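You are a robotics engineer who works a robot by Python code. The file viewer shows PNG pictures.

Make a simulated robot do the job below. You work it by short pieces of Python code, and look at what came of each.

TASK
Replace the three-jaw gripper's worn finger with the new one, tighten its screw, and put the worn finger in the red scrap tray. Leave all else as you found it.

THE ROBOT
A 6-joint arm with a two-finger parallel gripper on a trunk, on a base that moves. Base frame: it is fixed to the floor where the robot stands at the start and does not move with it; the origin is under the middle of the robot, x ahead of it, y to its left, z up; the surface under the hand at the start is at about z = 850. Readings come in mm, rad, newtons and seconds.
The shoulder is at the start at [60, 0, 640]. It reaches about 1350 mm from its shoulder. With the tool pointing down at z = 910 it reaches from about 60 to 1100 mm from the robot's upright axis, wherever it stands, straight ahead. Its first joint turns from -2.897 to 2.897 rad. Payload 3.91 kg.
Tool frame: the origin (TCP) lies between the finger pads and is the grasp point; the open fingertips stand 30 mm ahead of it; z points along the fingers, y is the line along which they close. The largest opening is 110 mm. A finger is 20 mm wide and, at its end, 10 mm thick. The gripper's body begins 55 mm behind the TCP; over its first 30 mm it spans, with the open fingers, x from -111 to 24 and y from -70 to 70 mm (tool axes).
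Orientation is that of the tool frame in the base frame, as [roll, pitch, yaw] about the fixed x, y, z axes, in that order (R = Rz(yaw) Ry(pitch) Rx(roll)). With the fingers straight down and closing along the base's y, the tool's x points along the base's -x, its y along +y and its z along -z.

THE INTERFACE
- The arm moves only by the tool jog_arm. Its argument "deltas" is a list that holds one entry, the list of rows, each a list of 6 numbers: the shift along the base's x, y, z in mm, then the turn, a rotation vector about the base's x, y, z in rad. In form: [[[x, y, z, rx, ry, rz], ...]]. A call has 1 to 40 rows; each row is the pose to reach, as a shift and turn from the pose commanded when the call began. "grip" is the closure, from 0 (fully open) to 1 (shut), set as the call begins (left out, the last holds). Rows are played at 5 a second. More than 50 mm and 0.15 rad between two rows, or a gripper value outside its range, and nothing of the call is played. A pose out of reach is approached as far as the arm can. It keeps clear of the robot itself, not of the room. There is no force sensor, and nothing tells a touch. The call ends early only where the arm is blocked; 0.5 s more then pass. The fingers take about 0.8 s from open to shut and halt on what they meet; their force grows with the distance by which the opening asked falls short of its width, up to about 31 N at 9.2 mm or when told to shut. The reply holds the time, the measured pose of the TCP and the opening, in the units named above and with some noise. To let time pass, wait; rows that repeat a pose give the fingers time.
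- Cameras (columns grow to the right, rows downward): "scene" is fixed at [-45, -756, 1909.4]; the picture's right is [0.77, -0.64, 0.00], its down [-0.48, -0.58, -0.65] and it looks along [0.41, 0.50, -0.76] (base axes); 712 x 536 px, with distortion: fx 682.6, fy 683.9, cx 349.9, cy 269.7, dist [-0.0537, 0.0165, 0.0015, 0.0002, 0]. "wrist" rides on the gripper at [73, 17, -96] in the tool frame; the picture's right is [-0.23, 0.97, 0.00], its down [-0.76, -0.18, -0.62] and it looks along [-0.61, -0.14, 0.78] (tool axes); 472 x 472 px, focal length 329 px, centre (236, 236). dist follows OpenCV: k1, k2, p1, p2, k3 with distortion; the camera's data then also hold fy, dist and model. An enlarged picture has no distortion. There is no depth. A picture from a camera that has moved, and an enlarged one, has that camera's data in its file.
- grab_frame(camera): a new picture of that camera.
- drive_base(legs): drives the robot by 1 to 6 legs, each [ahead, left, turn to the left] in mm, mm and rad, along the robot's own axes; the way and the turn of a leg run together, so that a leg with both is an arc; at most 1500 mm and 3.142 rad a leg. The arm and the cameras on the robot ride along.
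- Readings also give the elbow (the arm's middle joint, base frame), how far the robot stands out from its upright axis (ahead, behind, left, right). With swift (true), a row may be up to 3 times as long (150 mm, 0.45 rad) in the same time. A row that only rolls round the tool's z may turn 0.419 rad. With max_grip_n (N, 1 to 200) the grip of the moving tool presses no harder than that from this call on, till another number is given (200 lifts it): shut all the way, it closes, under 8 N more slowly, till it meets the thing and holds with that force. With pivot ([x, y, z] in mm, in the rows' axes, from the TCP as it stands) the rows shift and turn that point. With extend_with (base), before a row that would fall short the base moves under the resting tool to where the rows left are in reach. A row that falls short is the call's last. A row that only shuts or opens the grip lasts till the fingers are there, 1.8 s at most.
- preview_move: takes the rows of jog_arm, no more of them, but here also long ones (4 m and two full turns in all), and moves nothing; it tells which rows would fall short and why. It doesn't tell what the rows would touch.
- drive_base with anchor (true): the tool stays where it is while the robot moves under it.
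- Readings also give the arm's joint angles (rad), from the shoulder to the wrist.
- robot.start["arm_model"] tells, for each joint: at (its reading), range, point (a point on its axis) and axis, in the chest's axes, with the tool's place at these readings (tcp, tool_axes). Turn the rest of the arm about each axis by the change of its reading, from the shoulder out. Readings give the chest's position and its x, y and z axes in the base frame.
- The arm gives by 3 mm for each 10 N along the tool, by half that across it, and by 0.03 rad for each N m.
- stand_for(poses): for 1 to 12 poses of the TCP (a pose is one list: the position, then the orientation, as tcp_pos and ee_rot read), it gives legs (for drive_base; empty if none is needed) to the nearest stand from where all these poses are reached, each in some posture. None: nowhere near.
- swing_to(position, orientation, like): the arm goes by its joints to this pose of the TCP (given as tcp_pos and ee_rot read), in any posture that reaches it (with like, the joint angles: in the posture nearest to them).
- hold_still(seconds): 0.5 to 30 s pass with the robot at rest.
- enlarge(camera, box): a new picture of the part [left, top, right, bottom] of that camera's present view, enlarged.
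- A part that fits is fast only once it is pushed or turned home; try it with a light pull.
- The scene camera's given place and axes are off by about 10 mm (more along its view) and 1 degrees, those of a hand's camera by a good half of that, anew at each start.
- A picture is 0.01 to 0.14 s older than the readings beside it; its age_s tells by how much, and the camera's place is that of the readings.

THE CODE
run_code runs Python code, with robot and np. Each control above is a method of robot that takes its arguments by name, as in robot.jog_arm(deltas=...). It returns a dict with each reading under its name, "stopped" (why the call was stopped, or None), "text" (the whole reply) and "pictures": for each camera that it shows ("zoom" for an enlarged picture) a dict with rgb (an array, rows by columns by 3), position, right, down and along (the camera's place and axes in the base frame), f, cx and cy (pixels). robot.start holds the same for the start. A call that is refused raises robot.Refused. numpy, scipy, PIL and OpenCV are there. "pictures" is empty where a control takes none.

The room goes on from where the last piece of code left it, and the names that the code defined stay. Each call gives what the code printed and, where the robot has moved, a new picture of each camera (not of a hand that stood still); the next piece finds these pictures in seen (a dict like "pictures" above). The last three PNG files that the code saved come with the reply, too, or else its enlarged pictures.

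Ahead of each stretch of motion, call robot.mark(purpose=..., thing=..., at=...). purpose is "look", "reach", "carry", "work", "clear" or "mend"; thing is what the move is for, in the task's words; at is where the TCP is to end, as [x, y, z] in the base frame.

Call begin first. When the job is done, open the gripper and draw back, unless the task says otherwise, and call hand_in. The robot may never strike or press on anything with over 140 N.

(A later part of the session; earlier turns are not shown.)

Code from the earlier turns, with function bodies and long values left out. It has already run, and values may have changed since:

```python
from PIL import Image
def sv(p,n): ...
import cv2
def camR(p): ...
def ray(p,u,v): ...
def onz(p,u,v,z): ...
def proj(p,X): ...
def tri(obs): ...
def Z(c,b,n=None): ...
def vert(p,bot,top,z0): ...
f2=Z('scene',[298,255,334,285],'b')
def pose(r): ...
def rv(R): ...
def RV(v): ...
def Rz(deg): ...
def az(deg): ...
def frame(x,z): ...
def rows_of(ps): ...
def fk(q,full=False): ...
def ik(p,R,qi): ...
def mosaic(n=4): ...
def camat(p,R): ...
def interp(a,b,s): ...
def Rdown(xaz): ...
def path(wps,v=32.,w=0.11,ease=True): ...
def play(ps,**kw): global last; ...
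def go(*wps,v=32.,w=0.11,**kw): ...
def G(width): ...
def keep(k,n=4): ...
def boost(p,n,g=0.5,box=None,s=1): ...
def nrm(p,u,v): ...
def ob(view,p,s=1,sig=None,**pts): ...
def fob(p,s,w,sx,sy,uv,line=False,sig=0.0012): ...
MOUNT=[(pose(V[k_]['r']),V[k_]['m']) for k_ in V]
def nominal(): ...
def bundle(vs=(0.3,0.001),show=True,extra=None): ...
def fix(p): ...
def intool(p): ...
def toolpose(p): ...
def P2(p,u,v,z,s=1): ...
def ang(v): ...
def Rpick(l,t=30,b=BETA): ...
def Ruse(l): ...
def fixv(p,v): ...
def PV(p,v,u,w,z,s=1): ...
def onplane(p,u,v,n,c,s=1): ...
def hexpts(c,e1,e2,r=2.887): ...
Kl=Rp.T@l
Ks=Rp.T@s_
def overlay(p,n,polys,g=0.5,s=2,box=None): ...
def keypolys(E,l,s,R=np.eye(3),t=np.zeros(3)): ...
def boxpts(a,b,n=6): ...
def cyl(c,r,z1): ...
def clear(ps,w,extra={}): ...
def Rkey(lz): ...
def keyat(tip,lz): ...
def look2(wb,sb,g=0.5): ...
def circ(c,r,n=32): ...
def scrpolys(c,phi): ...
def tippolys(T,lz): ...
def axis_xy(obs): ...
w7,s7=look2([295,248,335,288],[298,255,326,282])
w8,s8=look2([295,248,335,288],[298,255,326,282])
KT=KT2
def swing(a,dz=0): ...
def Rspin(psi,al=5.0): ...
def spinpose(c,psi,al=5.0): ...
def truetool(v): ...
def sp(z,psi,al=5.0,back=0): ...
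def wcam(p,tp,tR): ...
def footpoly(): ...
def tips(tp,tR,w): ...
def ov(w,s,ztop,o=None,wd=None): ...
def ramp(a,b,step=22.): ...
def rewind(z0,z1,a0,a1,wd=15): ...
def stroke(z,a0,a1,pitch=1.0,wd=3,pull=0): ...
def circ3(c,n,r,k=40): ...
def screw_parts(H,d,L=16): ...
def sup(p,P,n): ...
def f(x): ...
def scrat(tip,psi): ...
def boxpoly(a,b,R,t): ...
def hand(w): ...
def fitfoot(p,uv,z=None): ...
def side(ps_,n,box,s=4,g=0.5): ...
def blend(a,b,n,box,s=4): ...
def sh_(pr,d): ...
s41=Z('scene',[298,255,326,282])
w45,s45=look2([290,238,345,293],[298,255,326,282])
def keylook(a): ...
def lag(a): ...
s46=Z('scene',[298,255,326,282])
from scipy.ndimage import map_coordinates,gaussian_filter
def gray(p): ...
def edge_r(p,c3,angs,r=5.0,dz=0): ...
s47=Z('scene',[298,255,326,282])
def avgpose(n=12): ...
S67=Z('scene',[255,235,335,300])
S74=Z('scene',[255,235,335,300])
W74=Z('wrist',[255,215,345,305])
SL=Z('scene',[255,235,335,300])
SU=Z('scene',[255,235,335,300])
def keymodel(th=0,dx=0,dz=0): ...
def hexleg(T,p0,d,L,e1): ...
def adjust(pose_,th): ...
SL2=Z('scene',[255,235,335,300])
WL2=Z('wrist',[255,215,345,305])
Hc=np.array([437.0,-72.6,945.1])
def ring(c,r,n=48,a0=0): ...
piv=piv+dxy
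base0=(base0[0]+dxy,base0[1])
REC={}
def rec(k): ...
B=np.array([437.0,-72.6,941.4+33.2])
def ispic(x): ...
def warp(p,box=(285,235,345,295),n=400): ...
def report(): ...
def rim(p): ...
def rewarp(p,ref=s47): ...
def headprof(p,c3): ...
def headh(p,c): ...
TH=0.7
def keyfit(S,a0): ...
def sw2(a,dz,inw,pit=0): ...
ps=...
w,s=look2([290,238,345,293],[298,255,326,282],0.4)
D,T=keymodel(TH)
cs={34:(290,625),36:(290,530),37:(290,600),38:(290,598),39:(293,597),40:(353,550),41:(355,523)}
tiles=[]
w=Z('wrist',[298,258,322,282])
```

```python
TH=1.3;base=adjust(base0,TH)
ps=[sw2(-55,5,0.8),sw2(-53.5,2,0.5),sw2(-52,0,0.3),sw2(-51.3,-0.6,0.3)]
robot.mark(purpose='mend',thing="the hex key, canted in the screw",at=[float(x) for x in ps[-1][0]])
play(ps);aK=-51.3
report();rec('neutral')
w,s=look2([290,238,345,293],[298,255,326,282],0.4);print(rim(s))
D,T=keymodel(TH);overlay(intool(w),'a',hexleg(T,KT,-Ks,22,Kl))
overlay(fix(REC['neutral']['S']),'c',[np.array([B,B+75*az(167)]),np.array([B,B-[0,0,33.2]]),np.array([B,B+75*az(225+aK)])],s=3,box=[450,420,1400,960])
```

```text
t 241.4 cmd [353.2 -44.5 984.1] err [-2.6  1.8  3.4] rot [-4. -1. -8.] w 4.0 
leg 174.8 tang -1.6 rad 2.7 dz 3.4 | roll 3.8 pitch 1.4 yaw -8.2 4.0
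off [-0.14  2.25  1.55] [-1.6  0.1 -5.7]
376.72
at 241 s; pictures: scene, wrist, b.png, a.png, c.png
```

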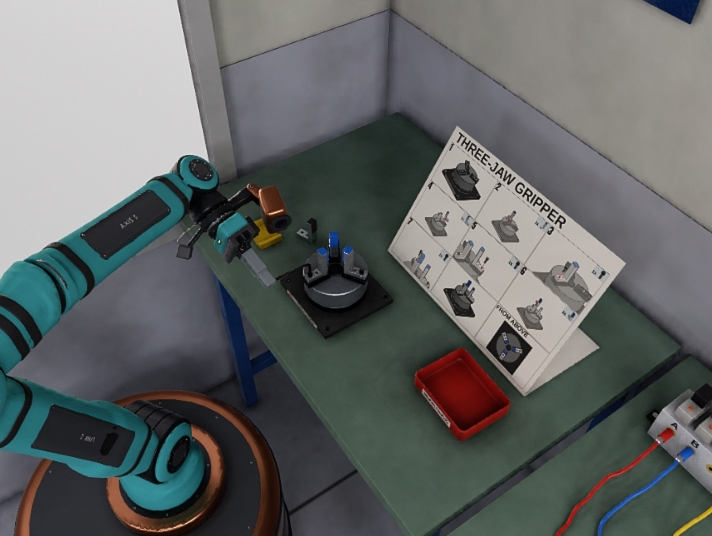

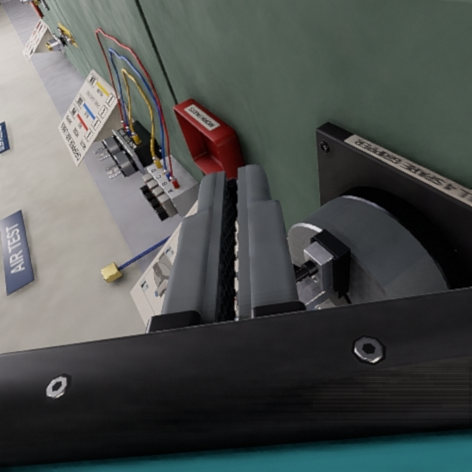

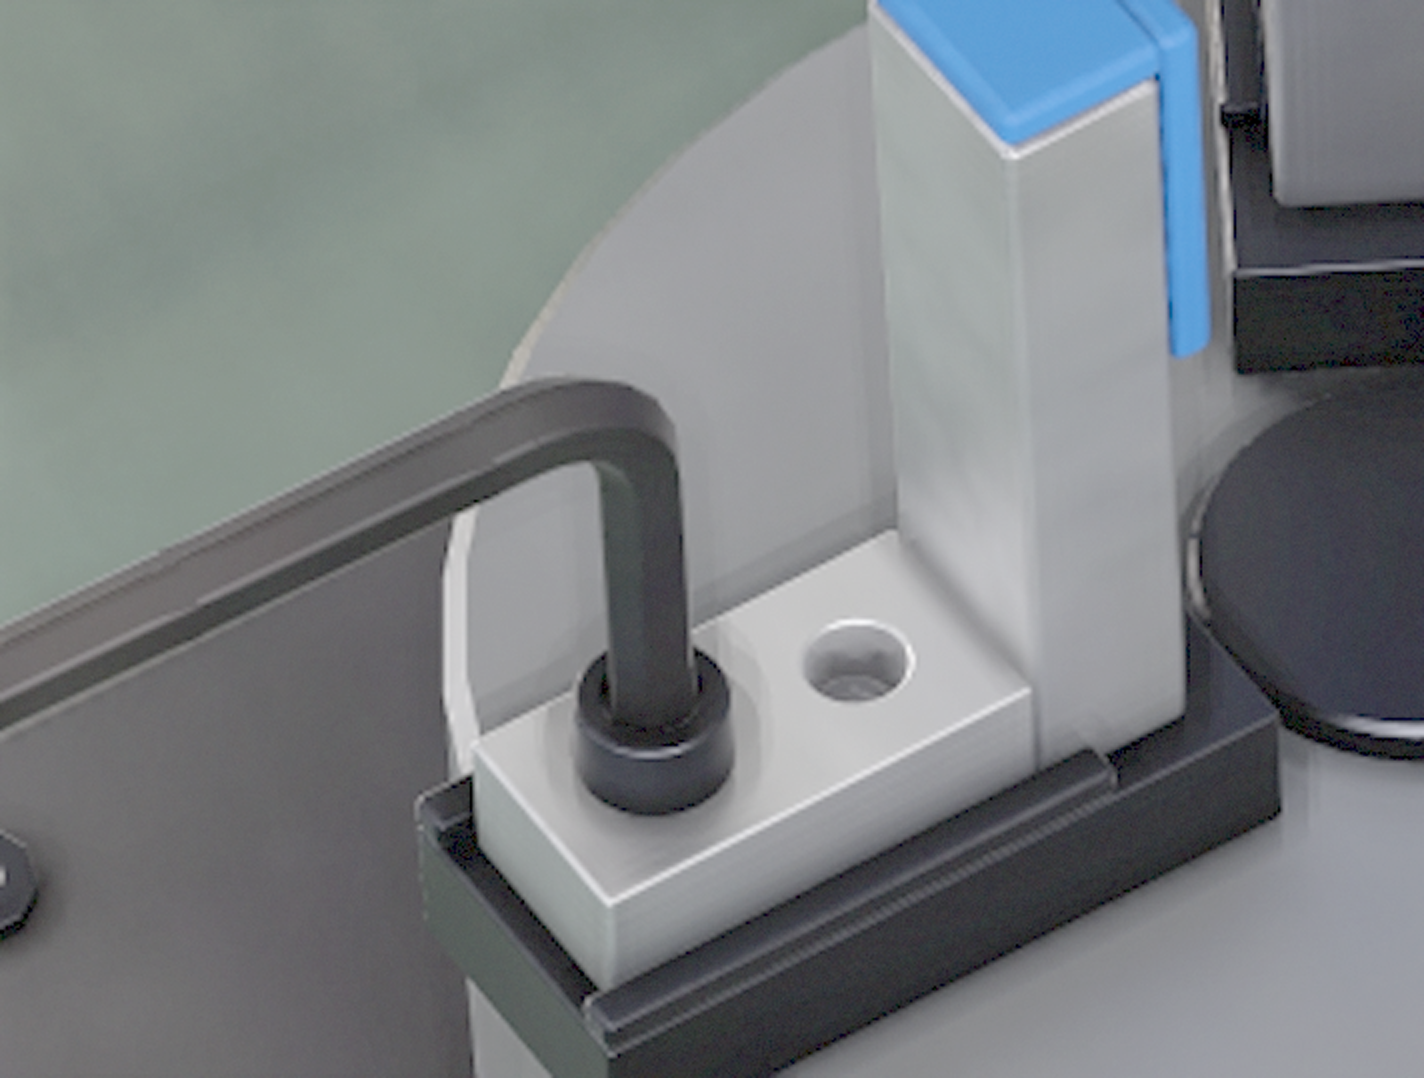

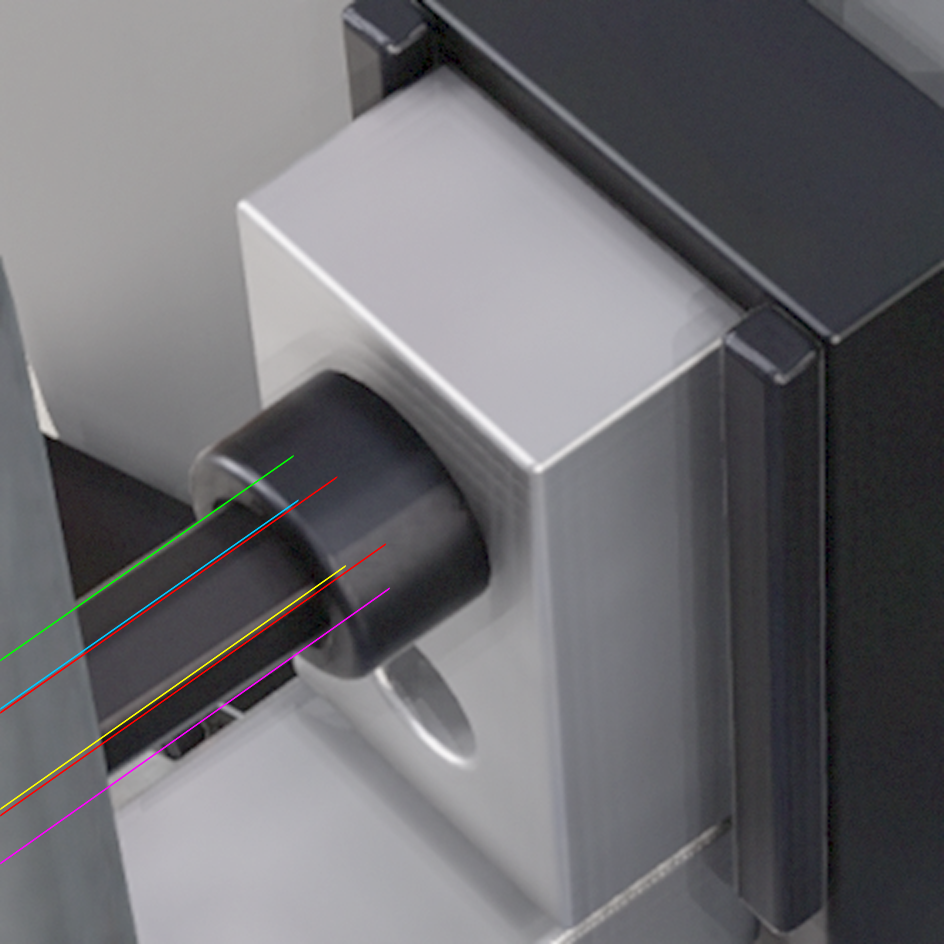

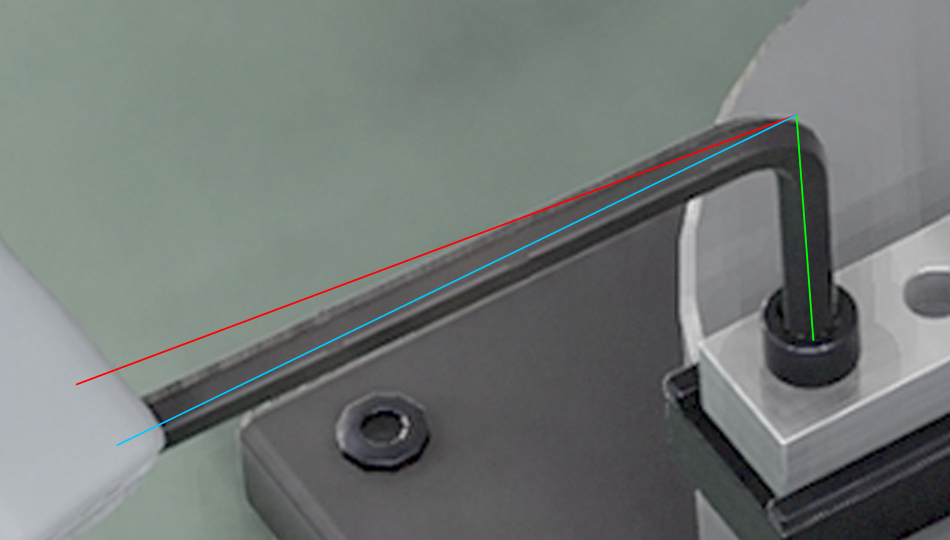

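```python
ps=[sw2(-51.3,z,0.2) for z in (0.2,1.0,2.0,3.2,4.6)]
play(ps);report()
w,s=look2([290,238,345,293],[298,255,326,282],0.4);print(rim(s))
D,T=keymodel(TH);overlay(intool(w),'a',hexleg(T,KT,-Ks,22,Kl))
```

```text
t 242.7 cmd [353.1 -44.5 989.3] err [-1.4  1.3  0. ] rot [ 4. 10. -4.] w 4.0 
leg 174.8 tang -1.2 rad 1.5 dz 0.0 | roll -3.5 pitch -10.8 yaw -4.3 4.0
off [-1.39  1.14 -0.21] [ 2.3 10.2 -5.6]
376.72
at 243 s; pictures: scene, wrist, b.png, a.png
```

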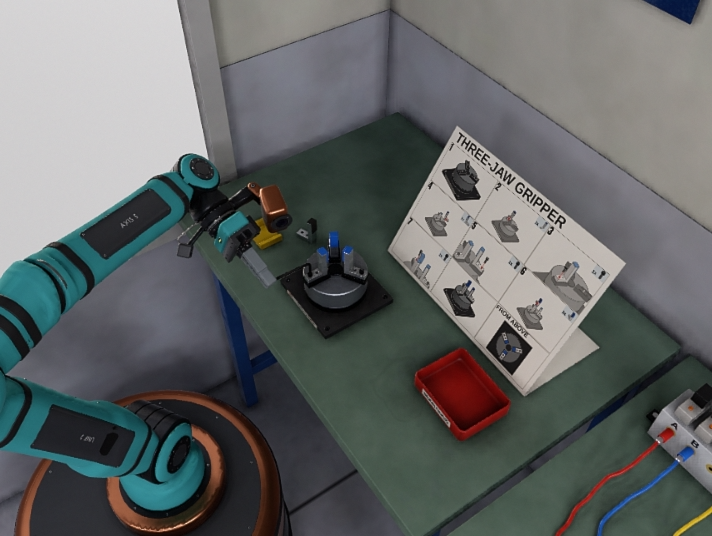

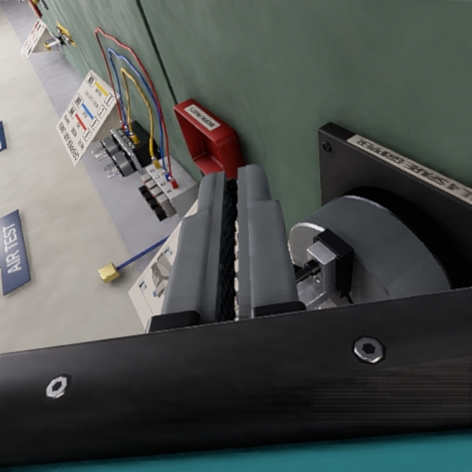

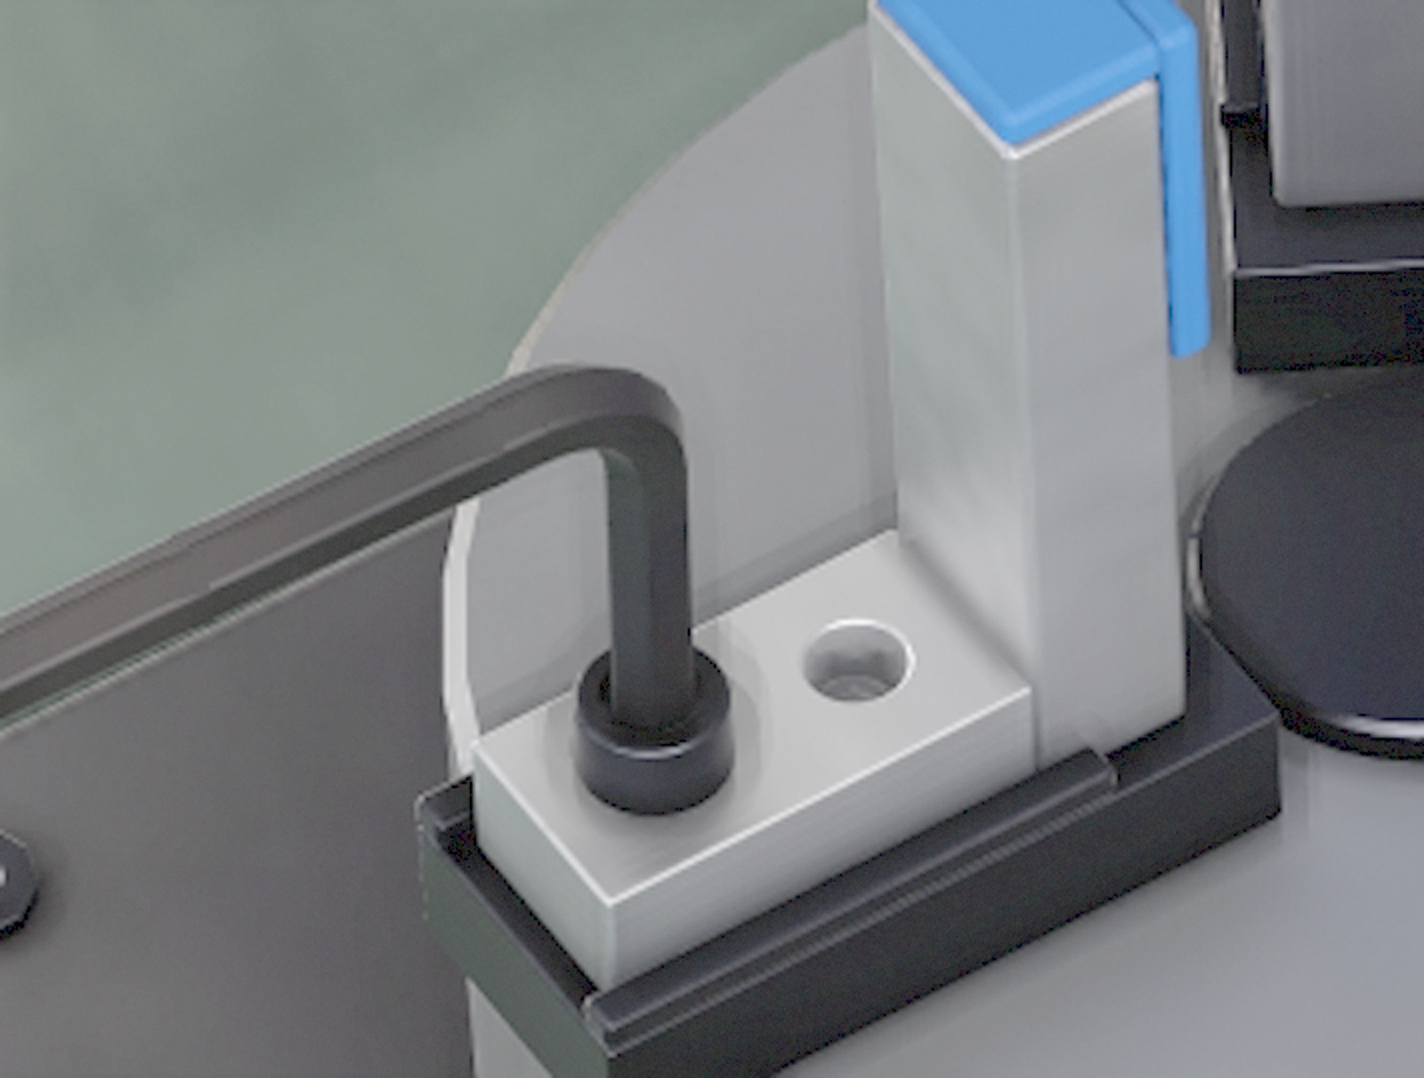

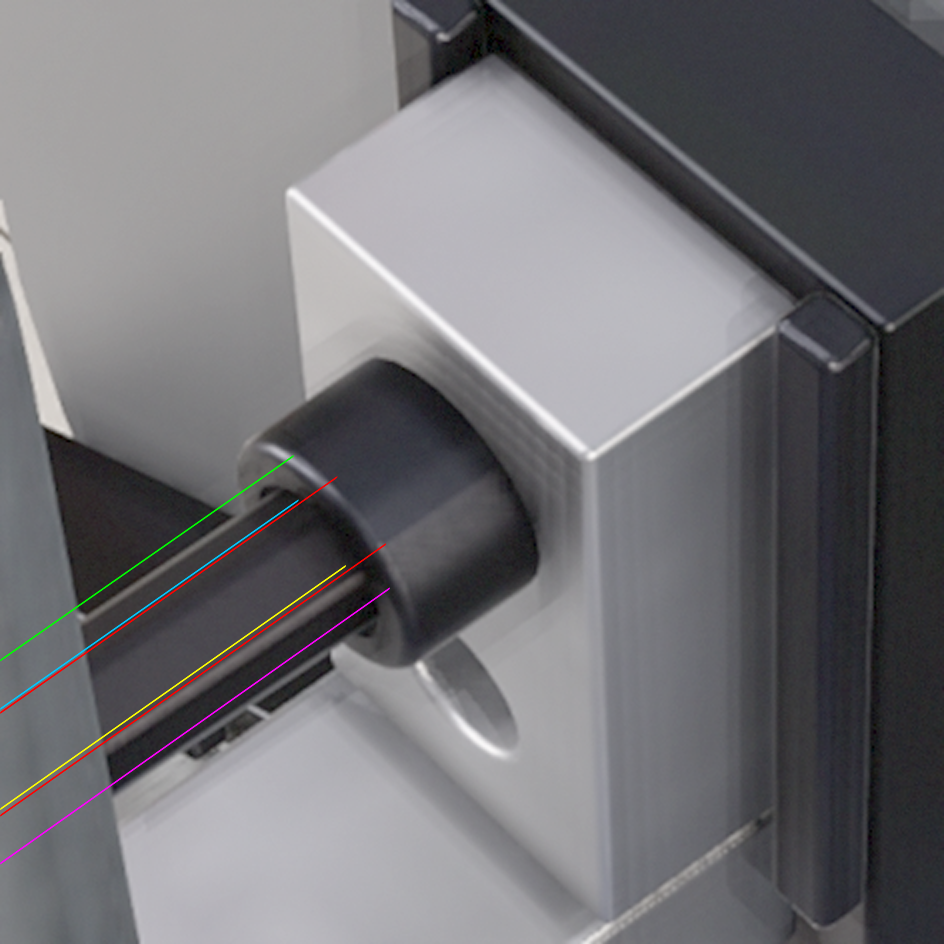

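```python
rec('stuck3')
def edgeline(F,g,P0,P1,n_=24,half=4.6):
    """centre offsets of a dark bar between world points; returns image points of its two edges"""
    a,b=proj(F,P0),proj(F,P1);t=(b-a)/np.linalg.norm(b-a);n=np.array([-t[1],t[0]]);sc=F['f']/np.linalg.norm(P0-F['position']);E=[[],[]]
    s_=np.arange(-half-2,half+2,0.04)
    for u in np.linspace(0,1,n_):
        q=a+(b-a)*u;pr=np.mean([map_coordinates(g,((q+k*t)[None]+s_[:,None]*n*sc-.5).T[::-1],order=3) for k in (-1,0,1)],0);gr=np.gradient(pr)
        i0=np.argmin(np.where(s_<-0.5,gr,0));i1=np.argmax(np.where(s_>0.5,gr,0))
        E[0].append(q+s_[i0]*n*sc);E[1].append(q+s_[i1]*n*sc)
    return np.array(E)
def robustline(P):
    best=None
    for i in range(len(P)):
        for j in range(i+4,len(P)):
            t=P[j]-P[i];t/=np.linalg.norm(t);n=np.array([-t[1],t[0]]);m=abs((P-P[i])@n)<0.5
            if best is None or m.sum()>best.sum(): best=m
    Q=P[best];c=Q.mean(0);t=np.linalg.svd(Q-c)[2][0];t*=np.sign(t@(P[-1]-P[0]));return c,t,best.sum()
def plane(F,c,t):
    o,d1=ray(F,*(c-20*t));o,d2=ray(F,*(c+20*t));n=np.cross(d1,d2);return n/np.linalg.norm(n)
for n,S,a0 in [('67 loaded',S67,158),('74 loaded',S74,151),('74 stuck',SL,151),('71.5',SU,152),('71 free',SL2,153),('59 loaded',REC[-59]['S'],167),('stuck1',REC['stuck']['S'],168),('neutral',REC['neutral']['S'],173),('stuck3',REC['stuck3']['S'],172)]:
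    F=fix(S);g=np.asarray(S['rgb']).astype(float).mean(2);dz=np.array([0,0,5.0 if 'free' in n else 0])
    E=edgeline(F,g,B+dz+22*az(a0),B+dz+62*az(a0));c,t,k1=robustline(E[1] if E[1][:,1].mean()<E[0][:,1].mean() else E[0]);nl=plane(F,c,t)
    E=edgeline(F,g,B+dz-[0,0,12],B+dz-[0,0,24]);ns=[]
    for e in E: c2,t2,k2=robustline(e);ns.append(plane(F,c2,t2))
    pit=np.mean([np.arctan(-n_[2]/(n_@az(a0+180))) for n_ in ns])   # lean of the short leg away from the hand
    ys=np.arange(a0-8,a0+8,0.02);yaw=ys[np.argmin([abs(nl@(az(y)*np.cos(pit)+np.array([0,0,np.sin(pit)]))) for y in ys])]
    y0=ys[np.argmin([abs(nl@az(y)) for y in ys])]
    print(n,'cant',round(np.degrees(pit),2),'yaw',round(yaw,2),'yaw if level',round(y0,2),k1,k2)
```

```text
67 loaded cant -0.38 yaw 158.44 yaw if level 158.76 24 24
74 loaded cant 0.06 yaw 151.16 yaw if level 151.1 23 24
74 stuck cant 4.41 yaw 151.32 yaw if level 147.36 24 24
71.5 cant 0.76 yaw 151.9 yaw if level 151.22 24 24
71 free cant 0.56 yaw 153.52 yaw if level 153.02 24 24
59 loaded cant -0.47 yaw 167.26 yaw if level 167.66 24 24
stuck1 cant 3.35 yaw 170.68 yaw if level 167.86 24 24
neutral cant 0.77 yaw 173.6 yaw if level 172.98 24 24
stuck3 cant 2.1 yaw 174.5 yaw if level 172.82 24 24
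at 243 s; pictures: 477_zoom.png, 478_zoom.png, 479_zoom.png
```

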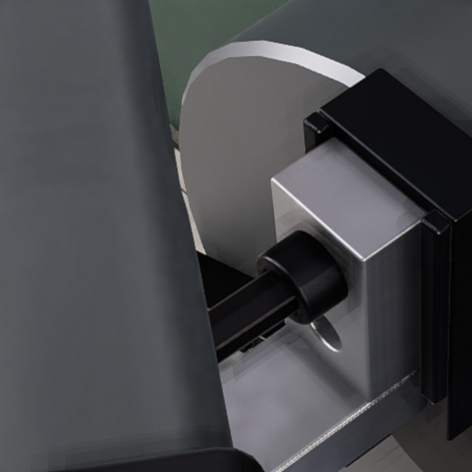

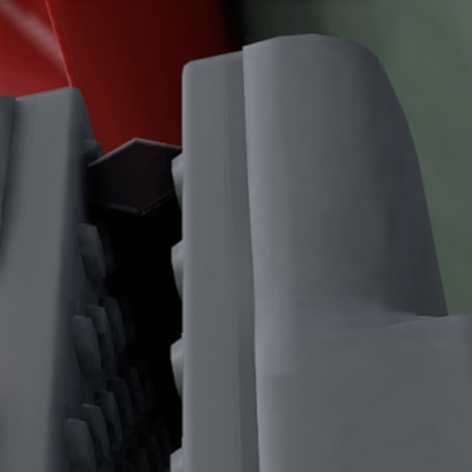

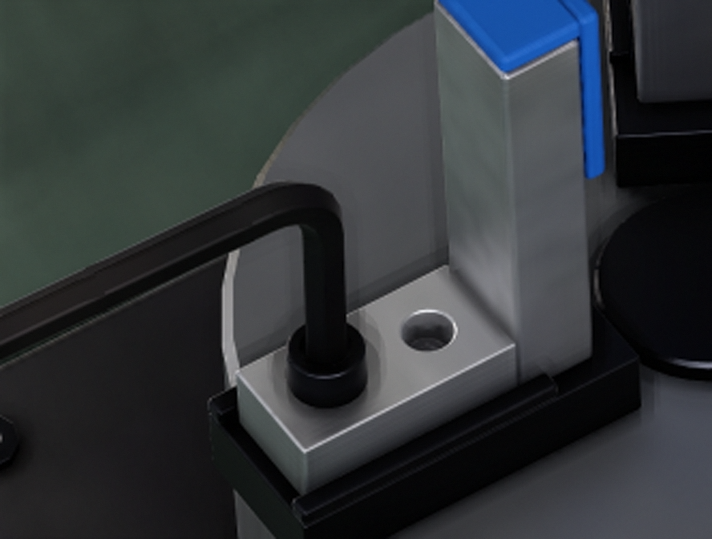

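```python
def sw3(a,dz,inw,back,pit):
    p,R=sw2(a,dz,inw,pit);return p+back*az(225+a+90),R
ps=[sw3(-51.8,4.4,0.5,0.5,10),sw3(-52.4,4.3,0.7,0.9,20),sw3(-53,4.4,0.8,1.2,28),sw3(-53.3,5.2,0.8,1.2,28),sw3(-53.3,6.5,0.8,1.2,28)]
play(ps);aK=-53.3;report()
w,s=look2([290,238,345,293],[298,255,326,282],0.4);print(rim(s))
D,T=keymodel(TH);overlay(intool(w),'a',hexleg(T,KT,-Ks,22,Kl))
```

```text
t 244.1 cmd [353.4 -42.7 988.7] err [-1.5  1.6 -0.9] rot [ 3. 17. -1.] w 4.0 
leg 172.8 tang -1.4 rad 1.7 dz -0.9 | roll -1.3 pitch -17.1 yaw -1.0 4.0
off [-0.54 -0.   -0.15] [ 2.9 15.6 -0.7]
376.73
at 244 s; pictures: scene, wrist, b.png, a.png
```

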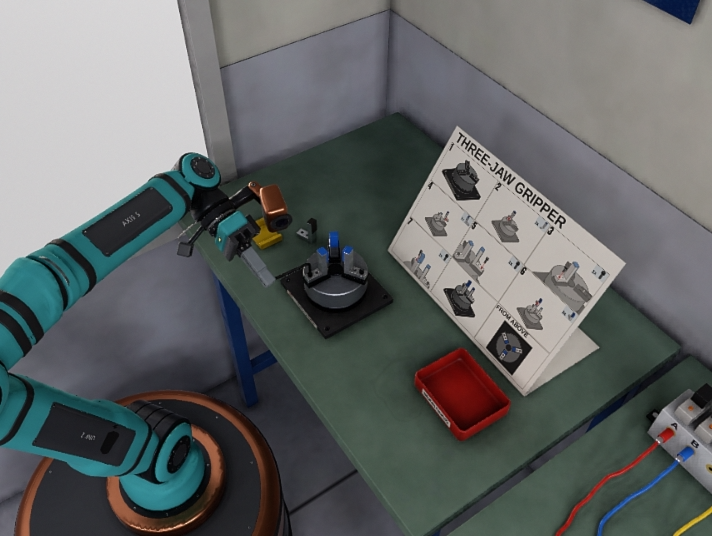

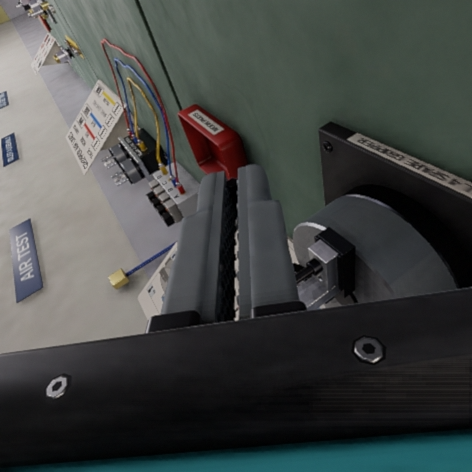

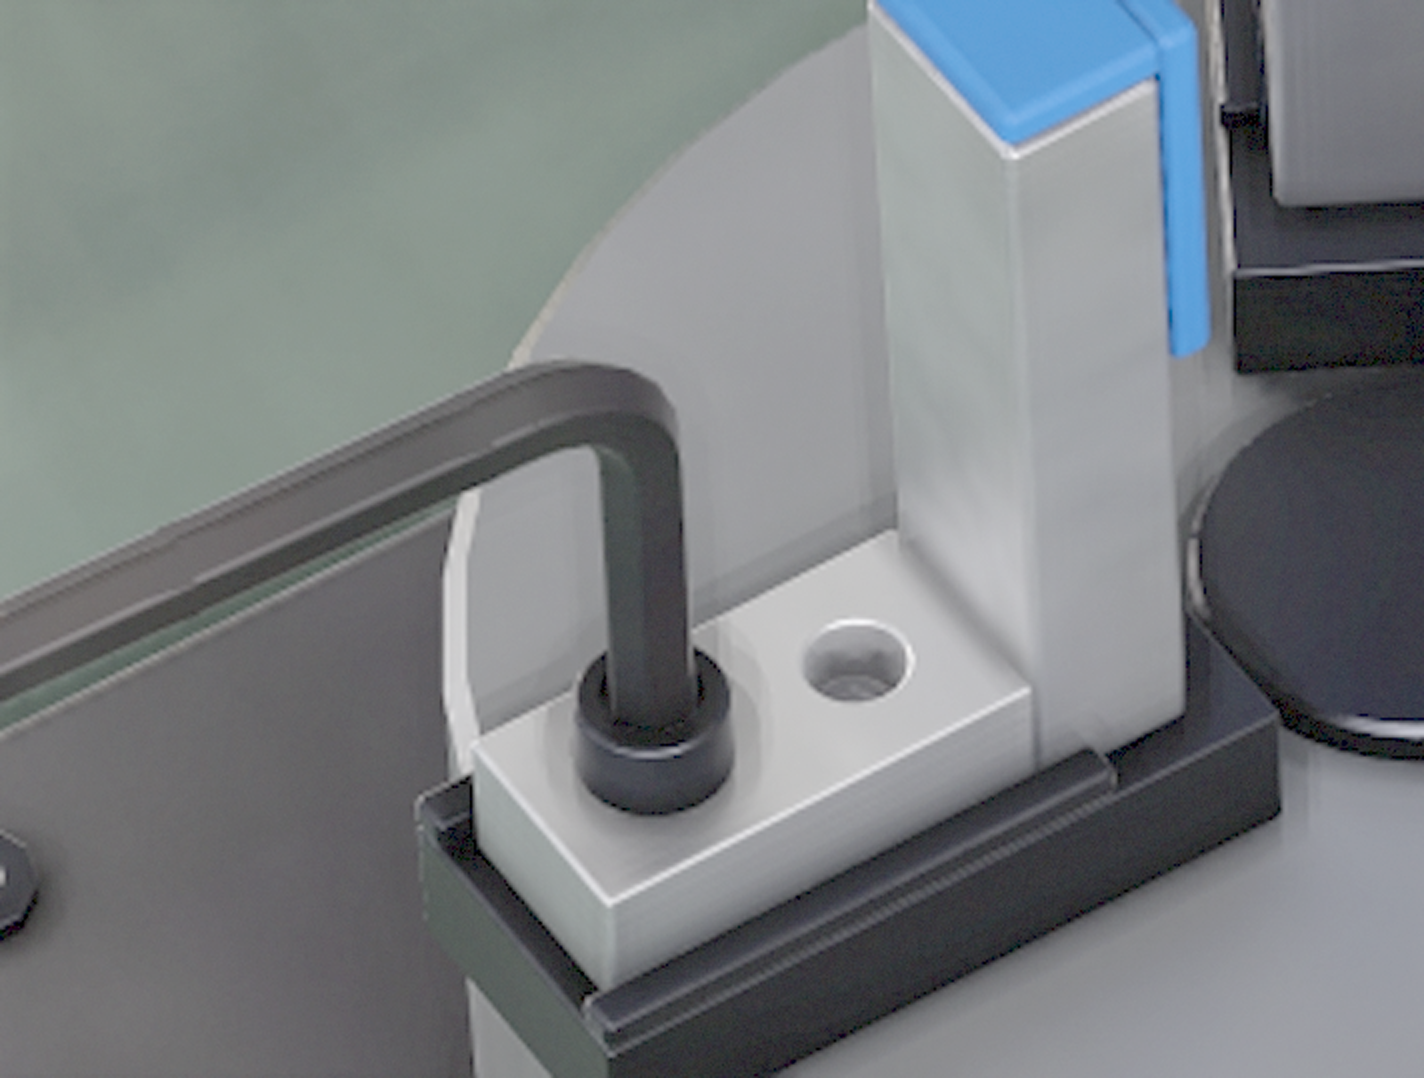

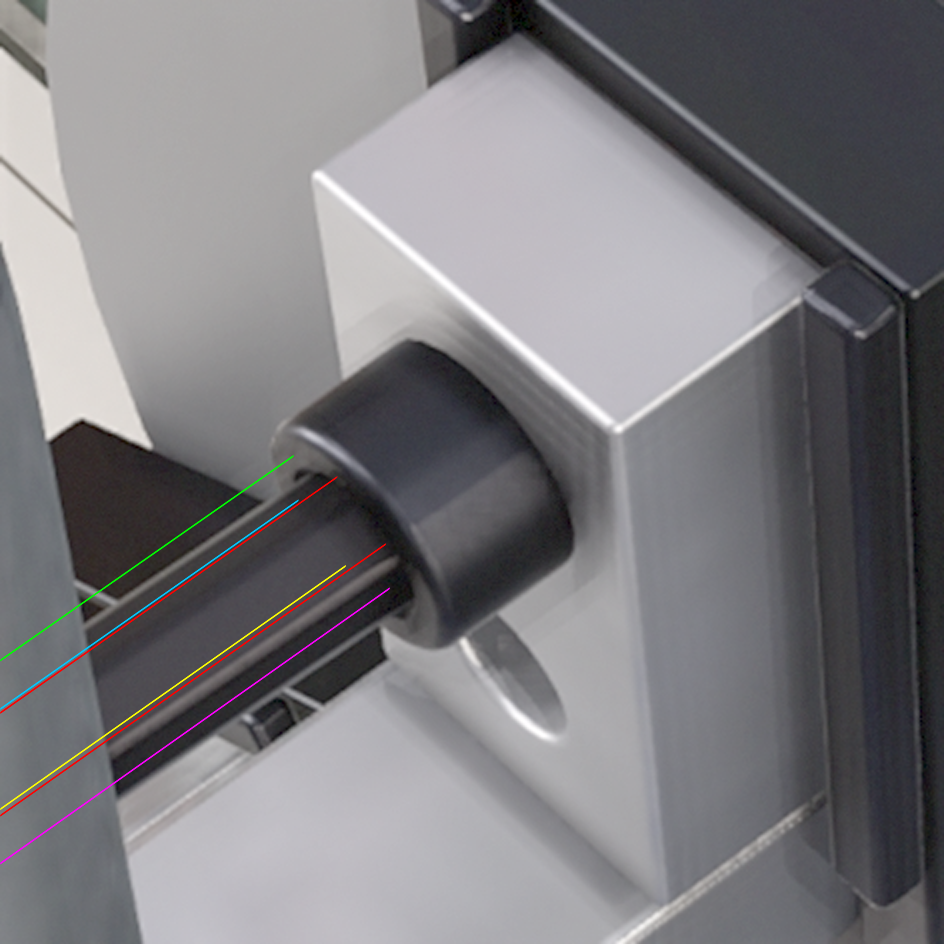

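```python
def avgZ(c,b,n=12):
    ps_=[Z(c,b) for i in range(n)];q=dict(ps_[0]);q['rgb']=np.mean([np.asarray(p['rgb']).astype(float) for p in ps_],0);return q
As=avgZ('scene',[298,255,326,282],16);Aw=avgZ('wrist',[290,238,345,293],16)
def show(p,box,s,top=0.3,g=0.6):
    im=np.asarray(p['rgb']).astype(float)[box[1]:box[3],box[0]:box[2]]/255
    im=cv2.resize(im,None,fx=s,fy=s,interpolation=cv2.INTER_CUBIC);return (255*np.clip(im/top,0,1)**g).astype('uint8')
tiles=[]
for n,p in [('orig 4',f2),('orig key 4',s7),('orig key 4',s8),('45',s41),('45 key',s45),('s1 -46',s46),('s1 -67',s47),('in 35',REC['in']['H']),('-28',REC[-28]['H']),('-41',REC[-41]['H']),('-59',REC[-59]['H']),('now',As)]:
    t=show(rewarp(dict(p,rgb=np.asarray(p['rgb']).astype('float32'))),[282,312,372,390],4.4,0.25).copy();cv2.putText(t,n,(4,24),0,0.8,(255,0,0),2);tiles.append(t)
Image.fromarray(np.vstack([np.hstack(tiles[i:i+4]) for i in range(0,12,4)])).save('a.png')
Image.fromarray(show(Aw,[120,160,300,335],5.5,0.35)).save('b.png')
```

```text
at 244 s; pictures: a.png, b.png
```

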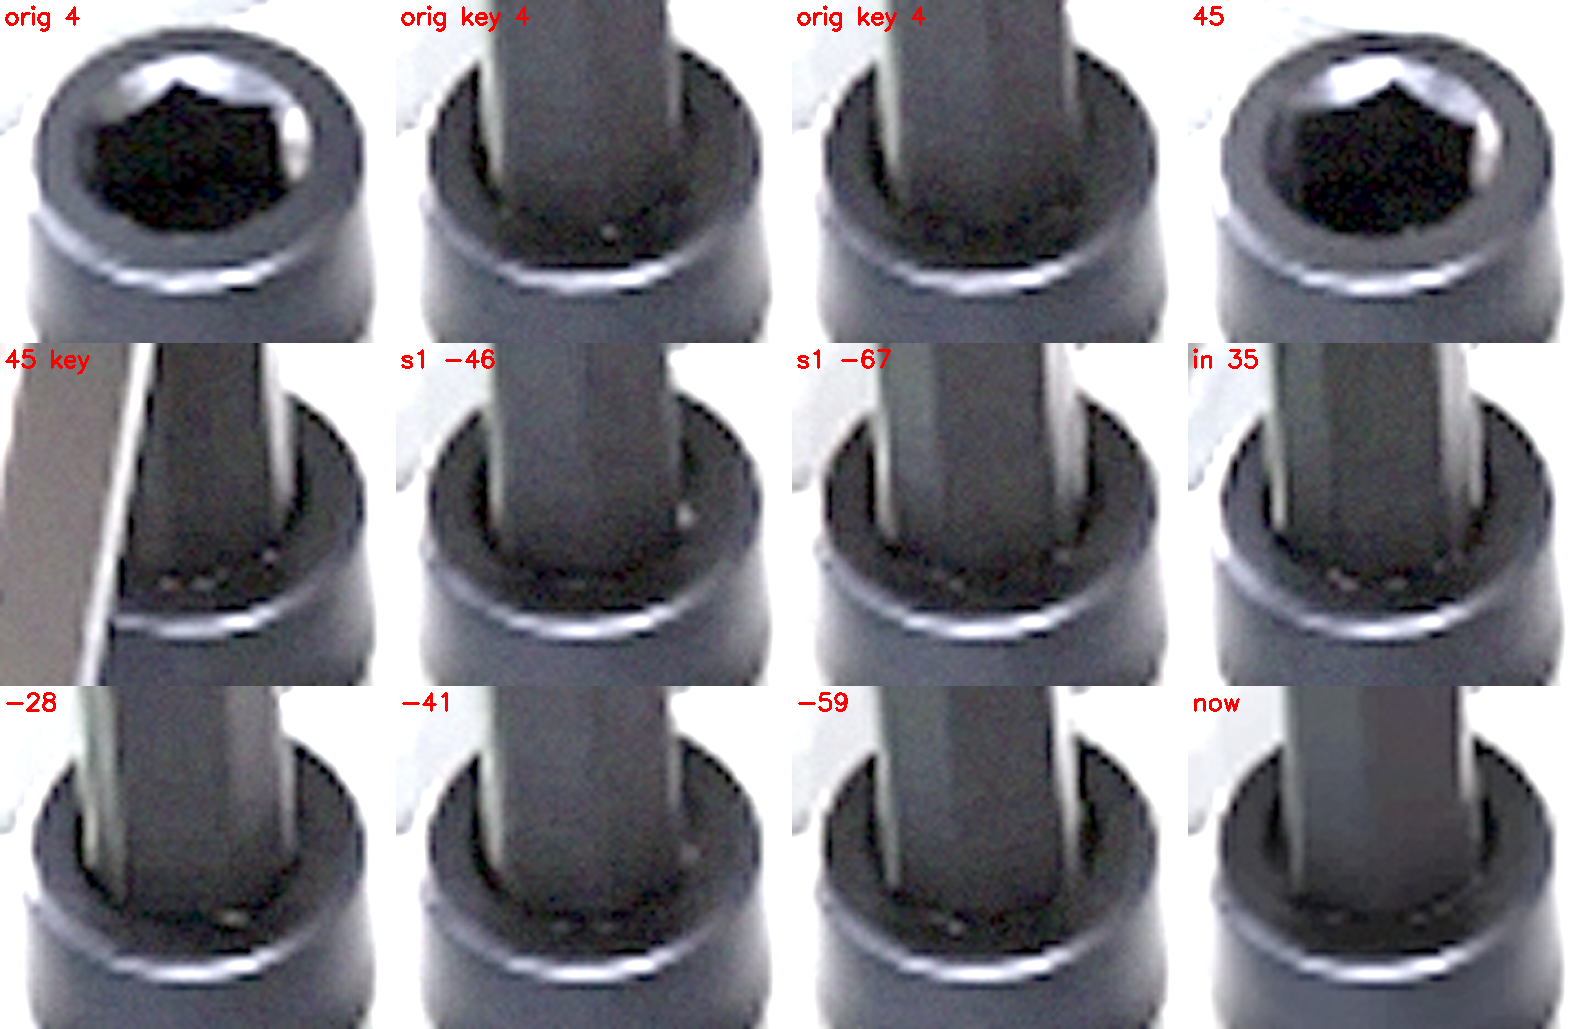

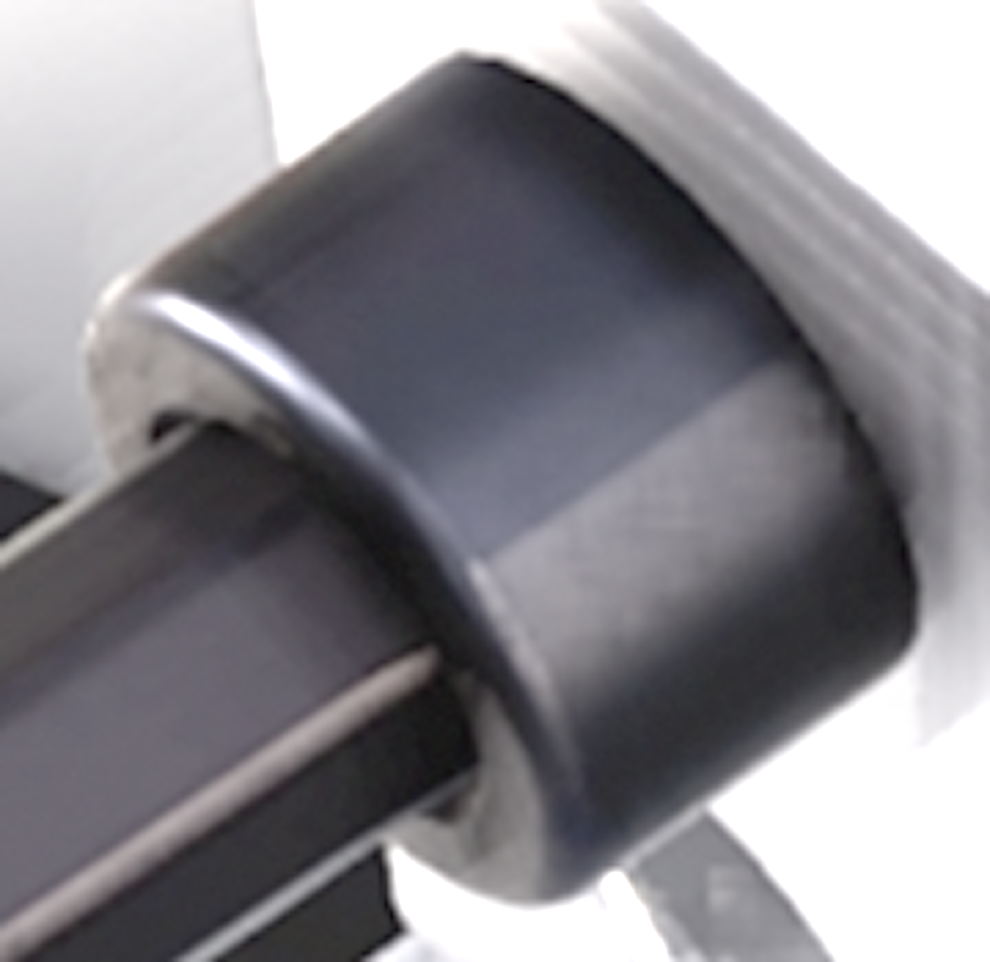

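```python
from scipy.optimize import minimize
from scipy.ndimage import gaussian_filter
def shifted(F,du,dv): return dict(F,cx=F['cx']+du,cy=F['cy']+dv)
def fithead(p,guess):
    """guess: pixel of the head-top centre; refine on the silhouette"""
    F=fix(p);g=gaussian_filter(np.asarray(p['rgb']).astype(float).mean(2)**0.6,0.8)
    d=F['position']-Hc;a0=np.degrees(np.arctan2(d[1],d[0]))
    P=[Hc-[0,0,5.75]+4.95*az(a0+a) for a in np.linspace(-80,80,30)]+[Hc-[0,0,z]+5*az(a0+s_*88.5) for z in np.linspace(1,5,10) for s_ in(-1,1)]
    uv=proj(F,np.array(P));c=proj(F,Hc-[0,0,2.9]);c0=proj(F,Hc)
    Q=proj(F,np.array([Hc-[0,0,5.75+0.15]+5.1*az(a0+a) for a in np.linspace(-80,80,30)]+[Hc-[0,0,z]+5.2*az(a0+s_*88.5) for z in np.linspace(1,5,10) for s_ in(-1,1)]))
    n=Q-uv;n/=np.linalg.norm(n,axis=1)[:,None]
    def cost(x): return -(map_coordinates(g,(uv+x+1.5*n-.5).T[::-1],order=1)-map_coordinates(g,(uv+x-1.5*n-.5).T[::-1],order=1)).mean()
    x0=np.array(guess)-c0;best=min(((cost(x0+[i,j]),i,j) for i in range(-14,15) for j in range(-14,15)));r=minimize(cost,x0+best[1:],method='Nelder-Mead')
    return shifted(F,*r.x),a0
WP=[('s1 in',MOUNT[34][1],(145,312)),('s1 74',W74,(272,318)),('free71',WL2,(305,264)),('hover',MOUNT[35][1],(200,231)),('in',MOUNT[36][1],(145,266)),('-28',MOUNT[37][1],(145,300)),('-41',MOUNT[38][1],(145,299)),('-59',MOUNT[39][1],(147,298)),('stuck1',MOUNT[40][1],(176,275)),('neutral',MOUNT[42][1],(136,284)),('now',Aw,(177,268))]
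rows=[];FH={}
for n,p,gs in WP:
    F,a0=fithead(p,gs);FH[n]=(F,a0,p);g=np.asarray(p['rgb']).astype(float).mean(2)
    A_=np.arange(0,360,0.25);rs=np.linspace(2.4,4.8,50);zs=np.linspace(0.5,5.5,70)
    def samp(P): return map_coordinates(g,(proj(F,P.reshape(-1,3))-.5).T[::-1],order=3,mode='nearest').reshape(P.shape[:2])
    E_=np.stack([np.cos(np.radians(A_)),np.sin(np.radians(A_)),0*A_],-1)
    top=samp(Hc+rs[:,None,None]*E_[None]);sd=samp(Hc+5*E_[None]-zs[:,None,None]*np.array([0,0,1.]))
    im=np.log(np.vstack([top,sd]).clip(1)+6);hp=gaussian_filter(im,(1,3))-gaussian_filter(im,(6,30));t=np.clip(128+hp*900,0,255).astype('uint8')
    t[50:,abs((A_-a0+180)%360-180)>85]=0
    t=cv2.cvtColor(t,cv2.COLOR_GRAY2RGB);cv2.putText(t,f'{n} view {a0%360:.0f}',(4,100),0,0.7,(255,0,0),2);rows.append(t)
Image.fromarray(np.vstack(rows)).save('a.png')
```

```text
at 244 s; pictures: a.png
```

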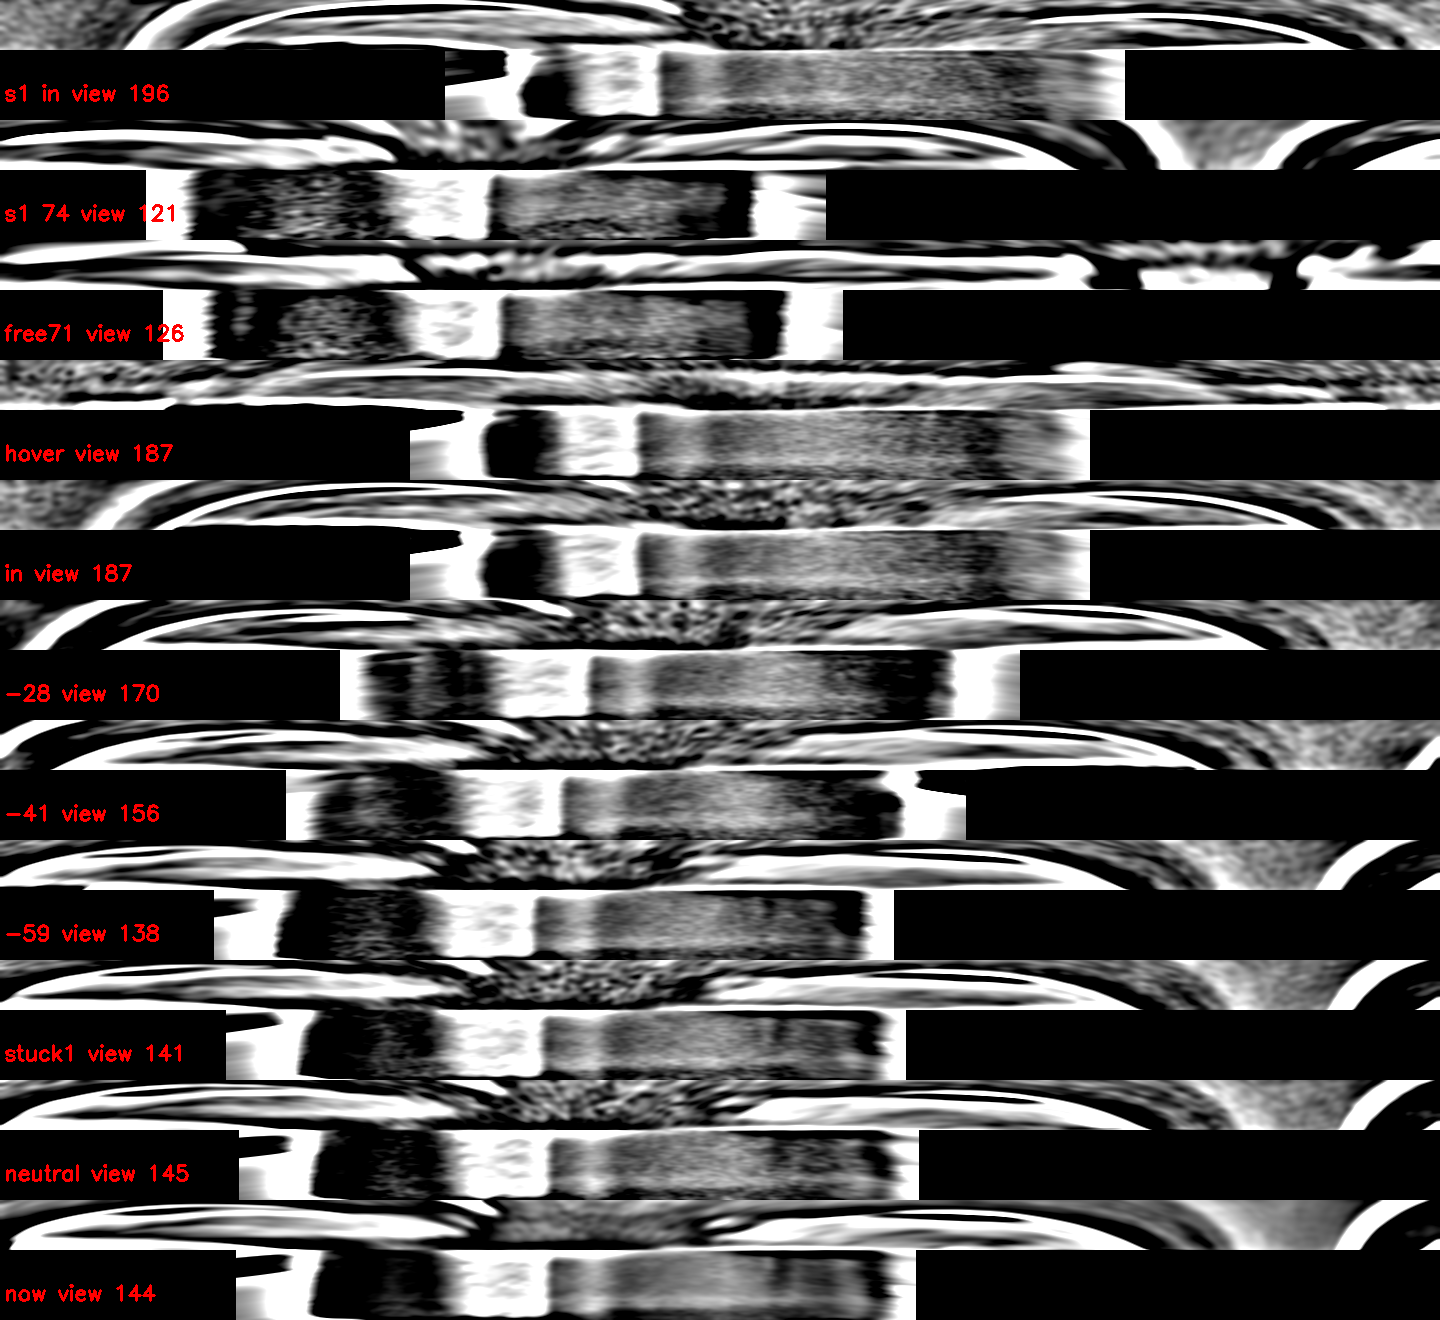

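```python
for n,i,gs in [('stuck2',41,(177,262)),('stuck3',43,(161,278))]:
    F,a0=fithead(MOUNT[i][1],gs);FH[n]=(F,a0,MOUNT[i][1])
A_=np.arange(70,200,0.25);zs=np.linspace(0.9,5.1,84)
E_=np.stack([np.cos(np.radians(A_)),np.sin(np.radians(A_)),0*A_],-1)
TX={};rows=[]
order=['s1 in','s1 74','free71','hover','in','-28','-41','-59','stuck1','stuck2','neutral','stuck3','now']
for n in order:
    F,a0,p=FH[n];g=np.asarray(p['rgb']).astype(float)[...,:2].mean(2)
    P=Hc+5*E_[None]-zs[:,None,None]*np.array([0,0,1.]);sd=map_coordinates(g,(proj(F,P.reshape(-1,3))-.5).T[::-1],order=3,mode='nearest').reshape(P.shape[:2])
    m=sd.mean(0);hp=gaussian_filter(sd,(1,2))-gaussian_filter(sd,(7,2));hp/=(m+5)
    w_=np.clip((m-0.6*m[abs(A_-a0)<70].max())/(0.3*m[abs(A_-a0)<70].max()),0,1)*(abs(A_-a0)<68)
    TX[n]=(hp,w_);t=np.clip(128+hp*2500*w_,0,255).astype('uint8');t=cv2.resize(t,None,fx=2.5,fy=1.2);t=cv2.cvtColor(t,cv2.COLOR_GRAY2RGB);cv2.putText(t,n,(4,40),0,0.7,(255,0,0),2);rows.append(t)
Image.fromarray(np.vstack(rows)).save('a.png')
def xc(a,b):
    (h1,w1),(h2,w2)=TX[a],TX[b];out=[]
    for sft in range(-320,321):
        best=(-1,)
        for dz_ in range(-3,4):
            H2=np.roll(np.roll(h2,-sft,1),dz_,0)[6:-6];W=w1*np.roll(w2,-sft);H1=h1[6:-6]
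            if W.sum()<25: continue
            c=(H1*H2*W).sum()/np.sqrt((H1*H1*W).sum()*(H2*H2*W).sum());best=max(best,(c,))
        out.append(best[0])
    out=np.array(out);idx=[i for i in range(1,640) if out[i]>=out[i-1] and out[i]>=out[i+1] and out[i]>0];idx=sorted(idx,key=lambda i:-out[i])[:3]
    return [((i-320)*0.25,round(float(out[i]),2)) for i in idx]
for a,b in [('s1 in','s1 74'),('s1 in','hover'),('s1 74','free71'),('free71','hover'),('hover','in'),('in','-28'),('in','-41'),('in','-59'),('-28','-41'),('-41','-59'),('-59','stuck1'),('-59','stuck2'),('-59','neutral'),('-59','stuck3'),('-59','now'),('in','now'),('free71','now')]: print(a,'->',b,xc(a,b))
```

```text
Traceback (most recent call last):
  File "code115", line 11, in <module>
    w_=np.clip((m-0.6*m[abs(A_-a0)<70].max())/(0.3*m[abs(A_-a0)<70].max()),0,1)*(abs(A_-a0)<68)
                      ~~~~~~~~~~~~~~~~~~~~^^
ValueError: zero-size array to reduction operation maximum which has no identity
at 244 s; pictures: none, as the robot has not moved
```

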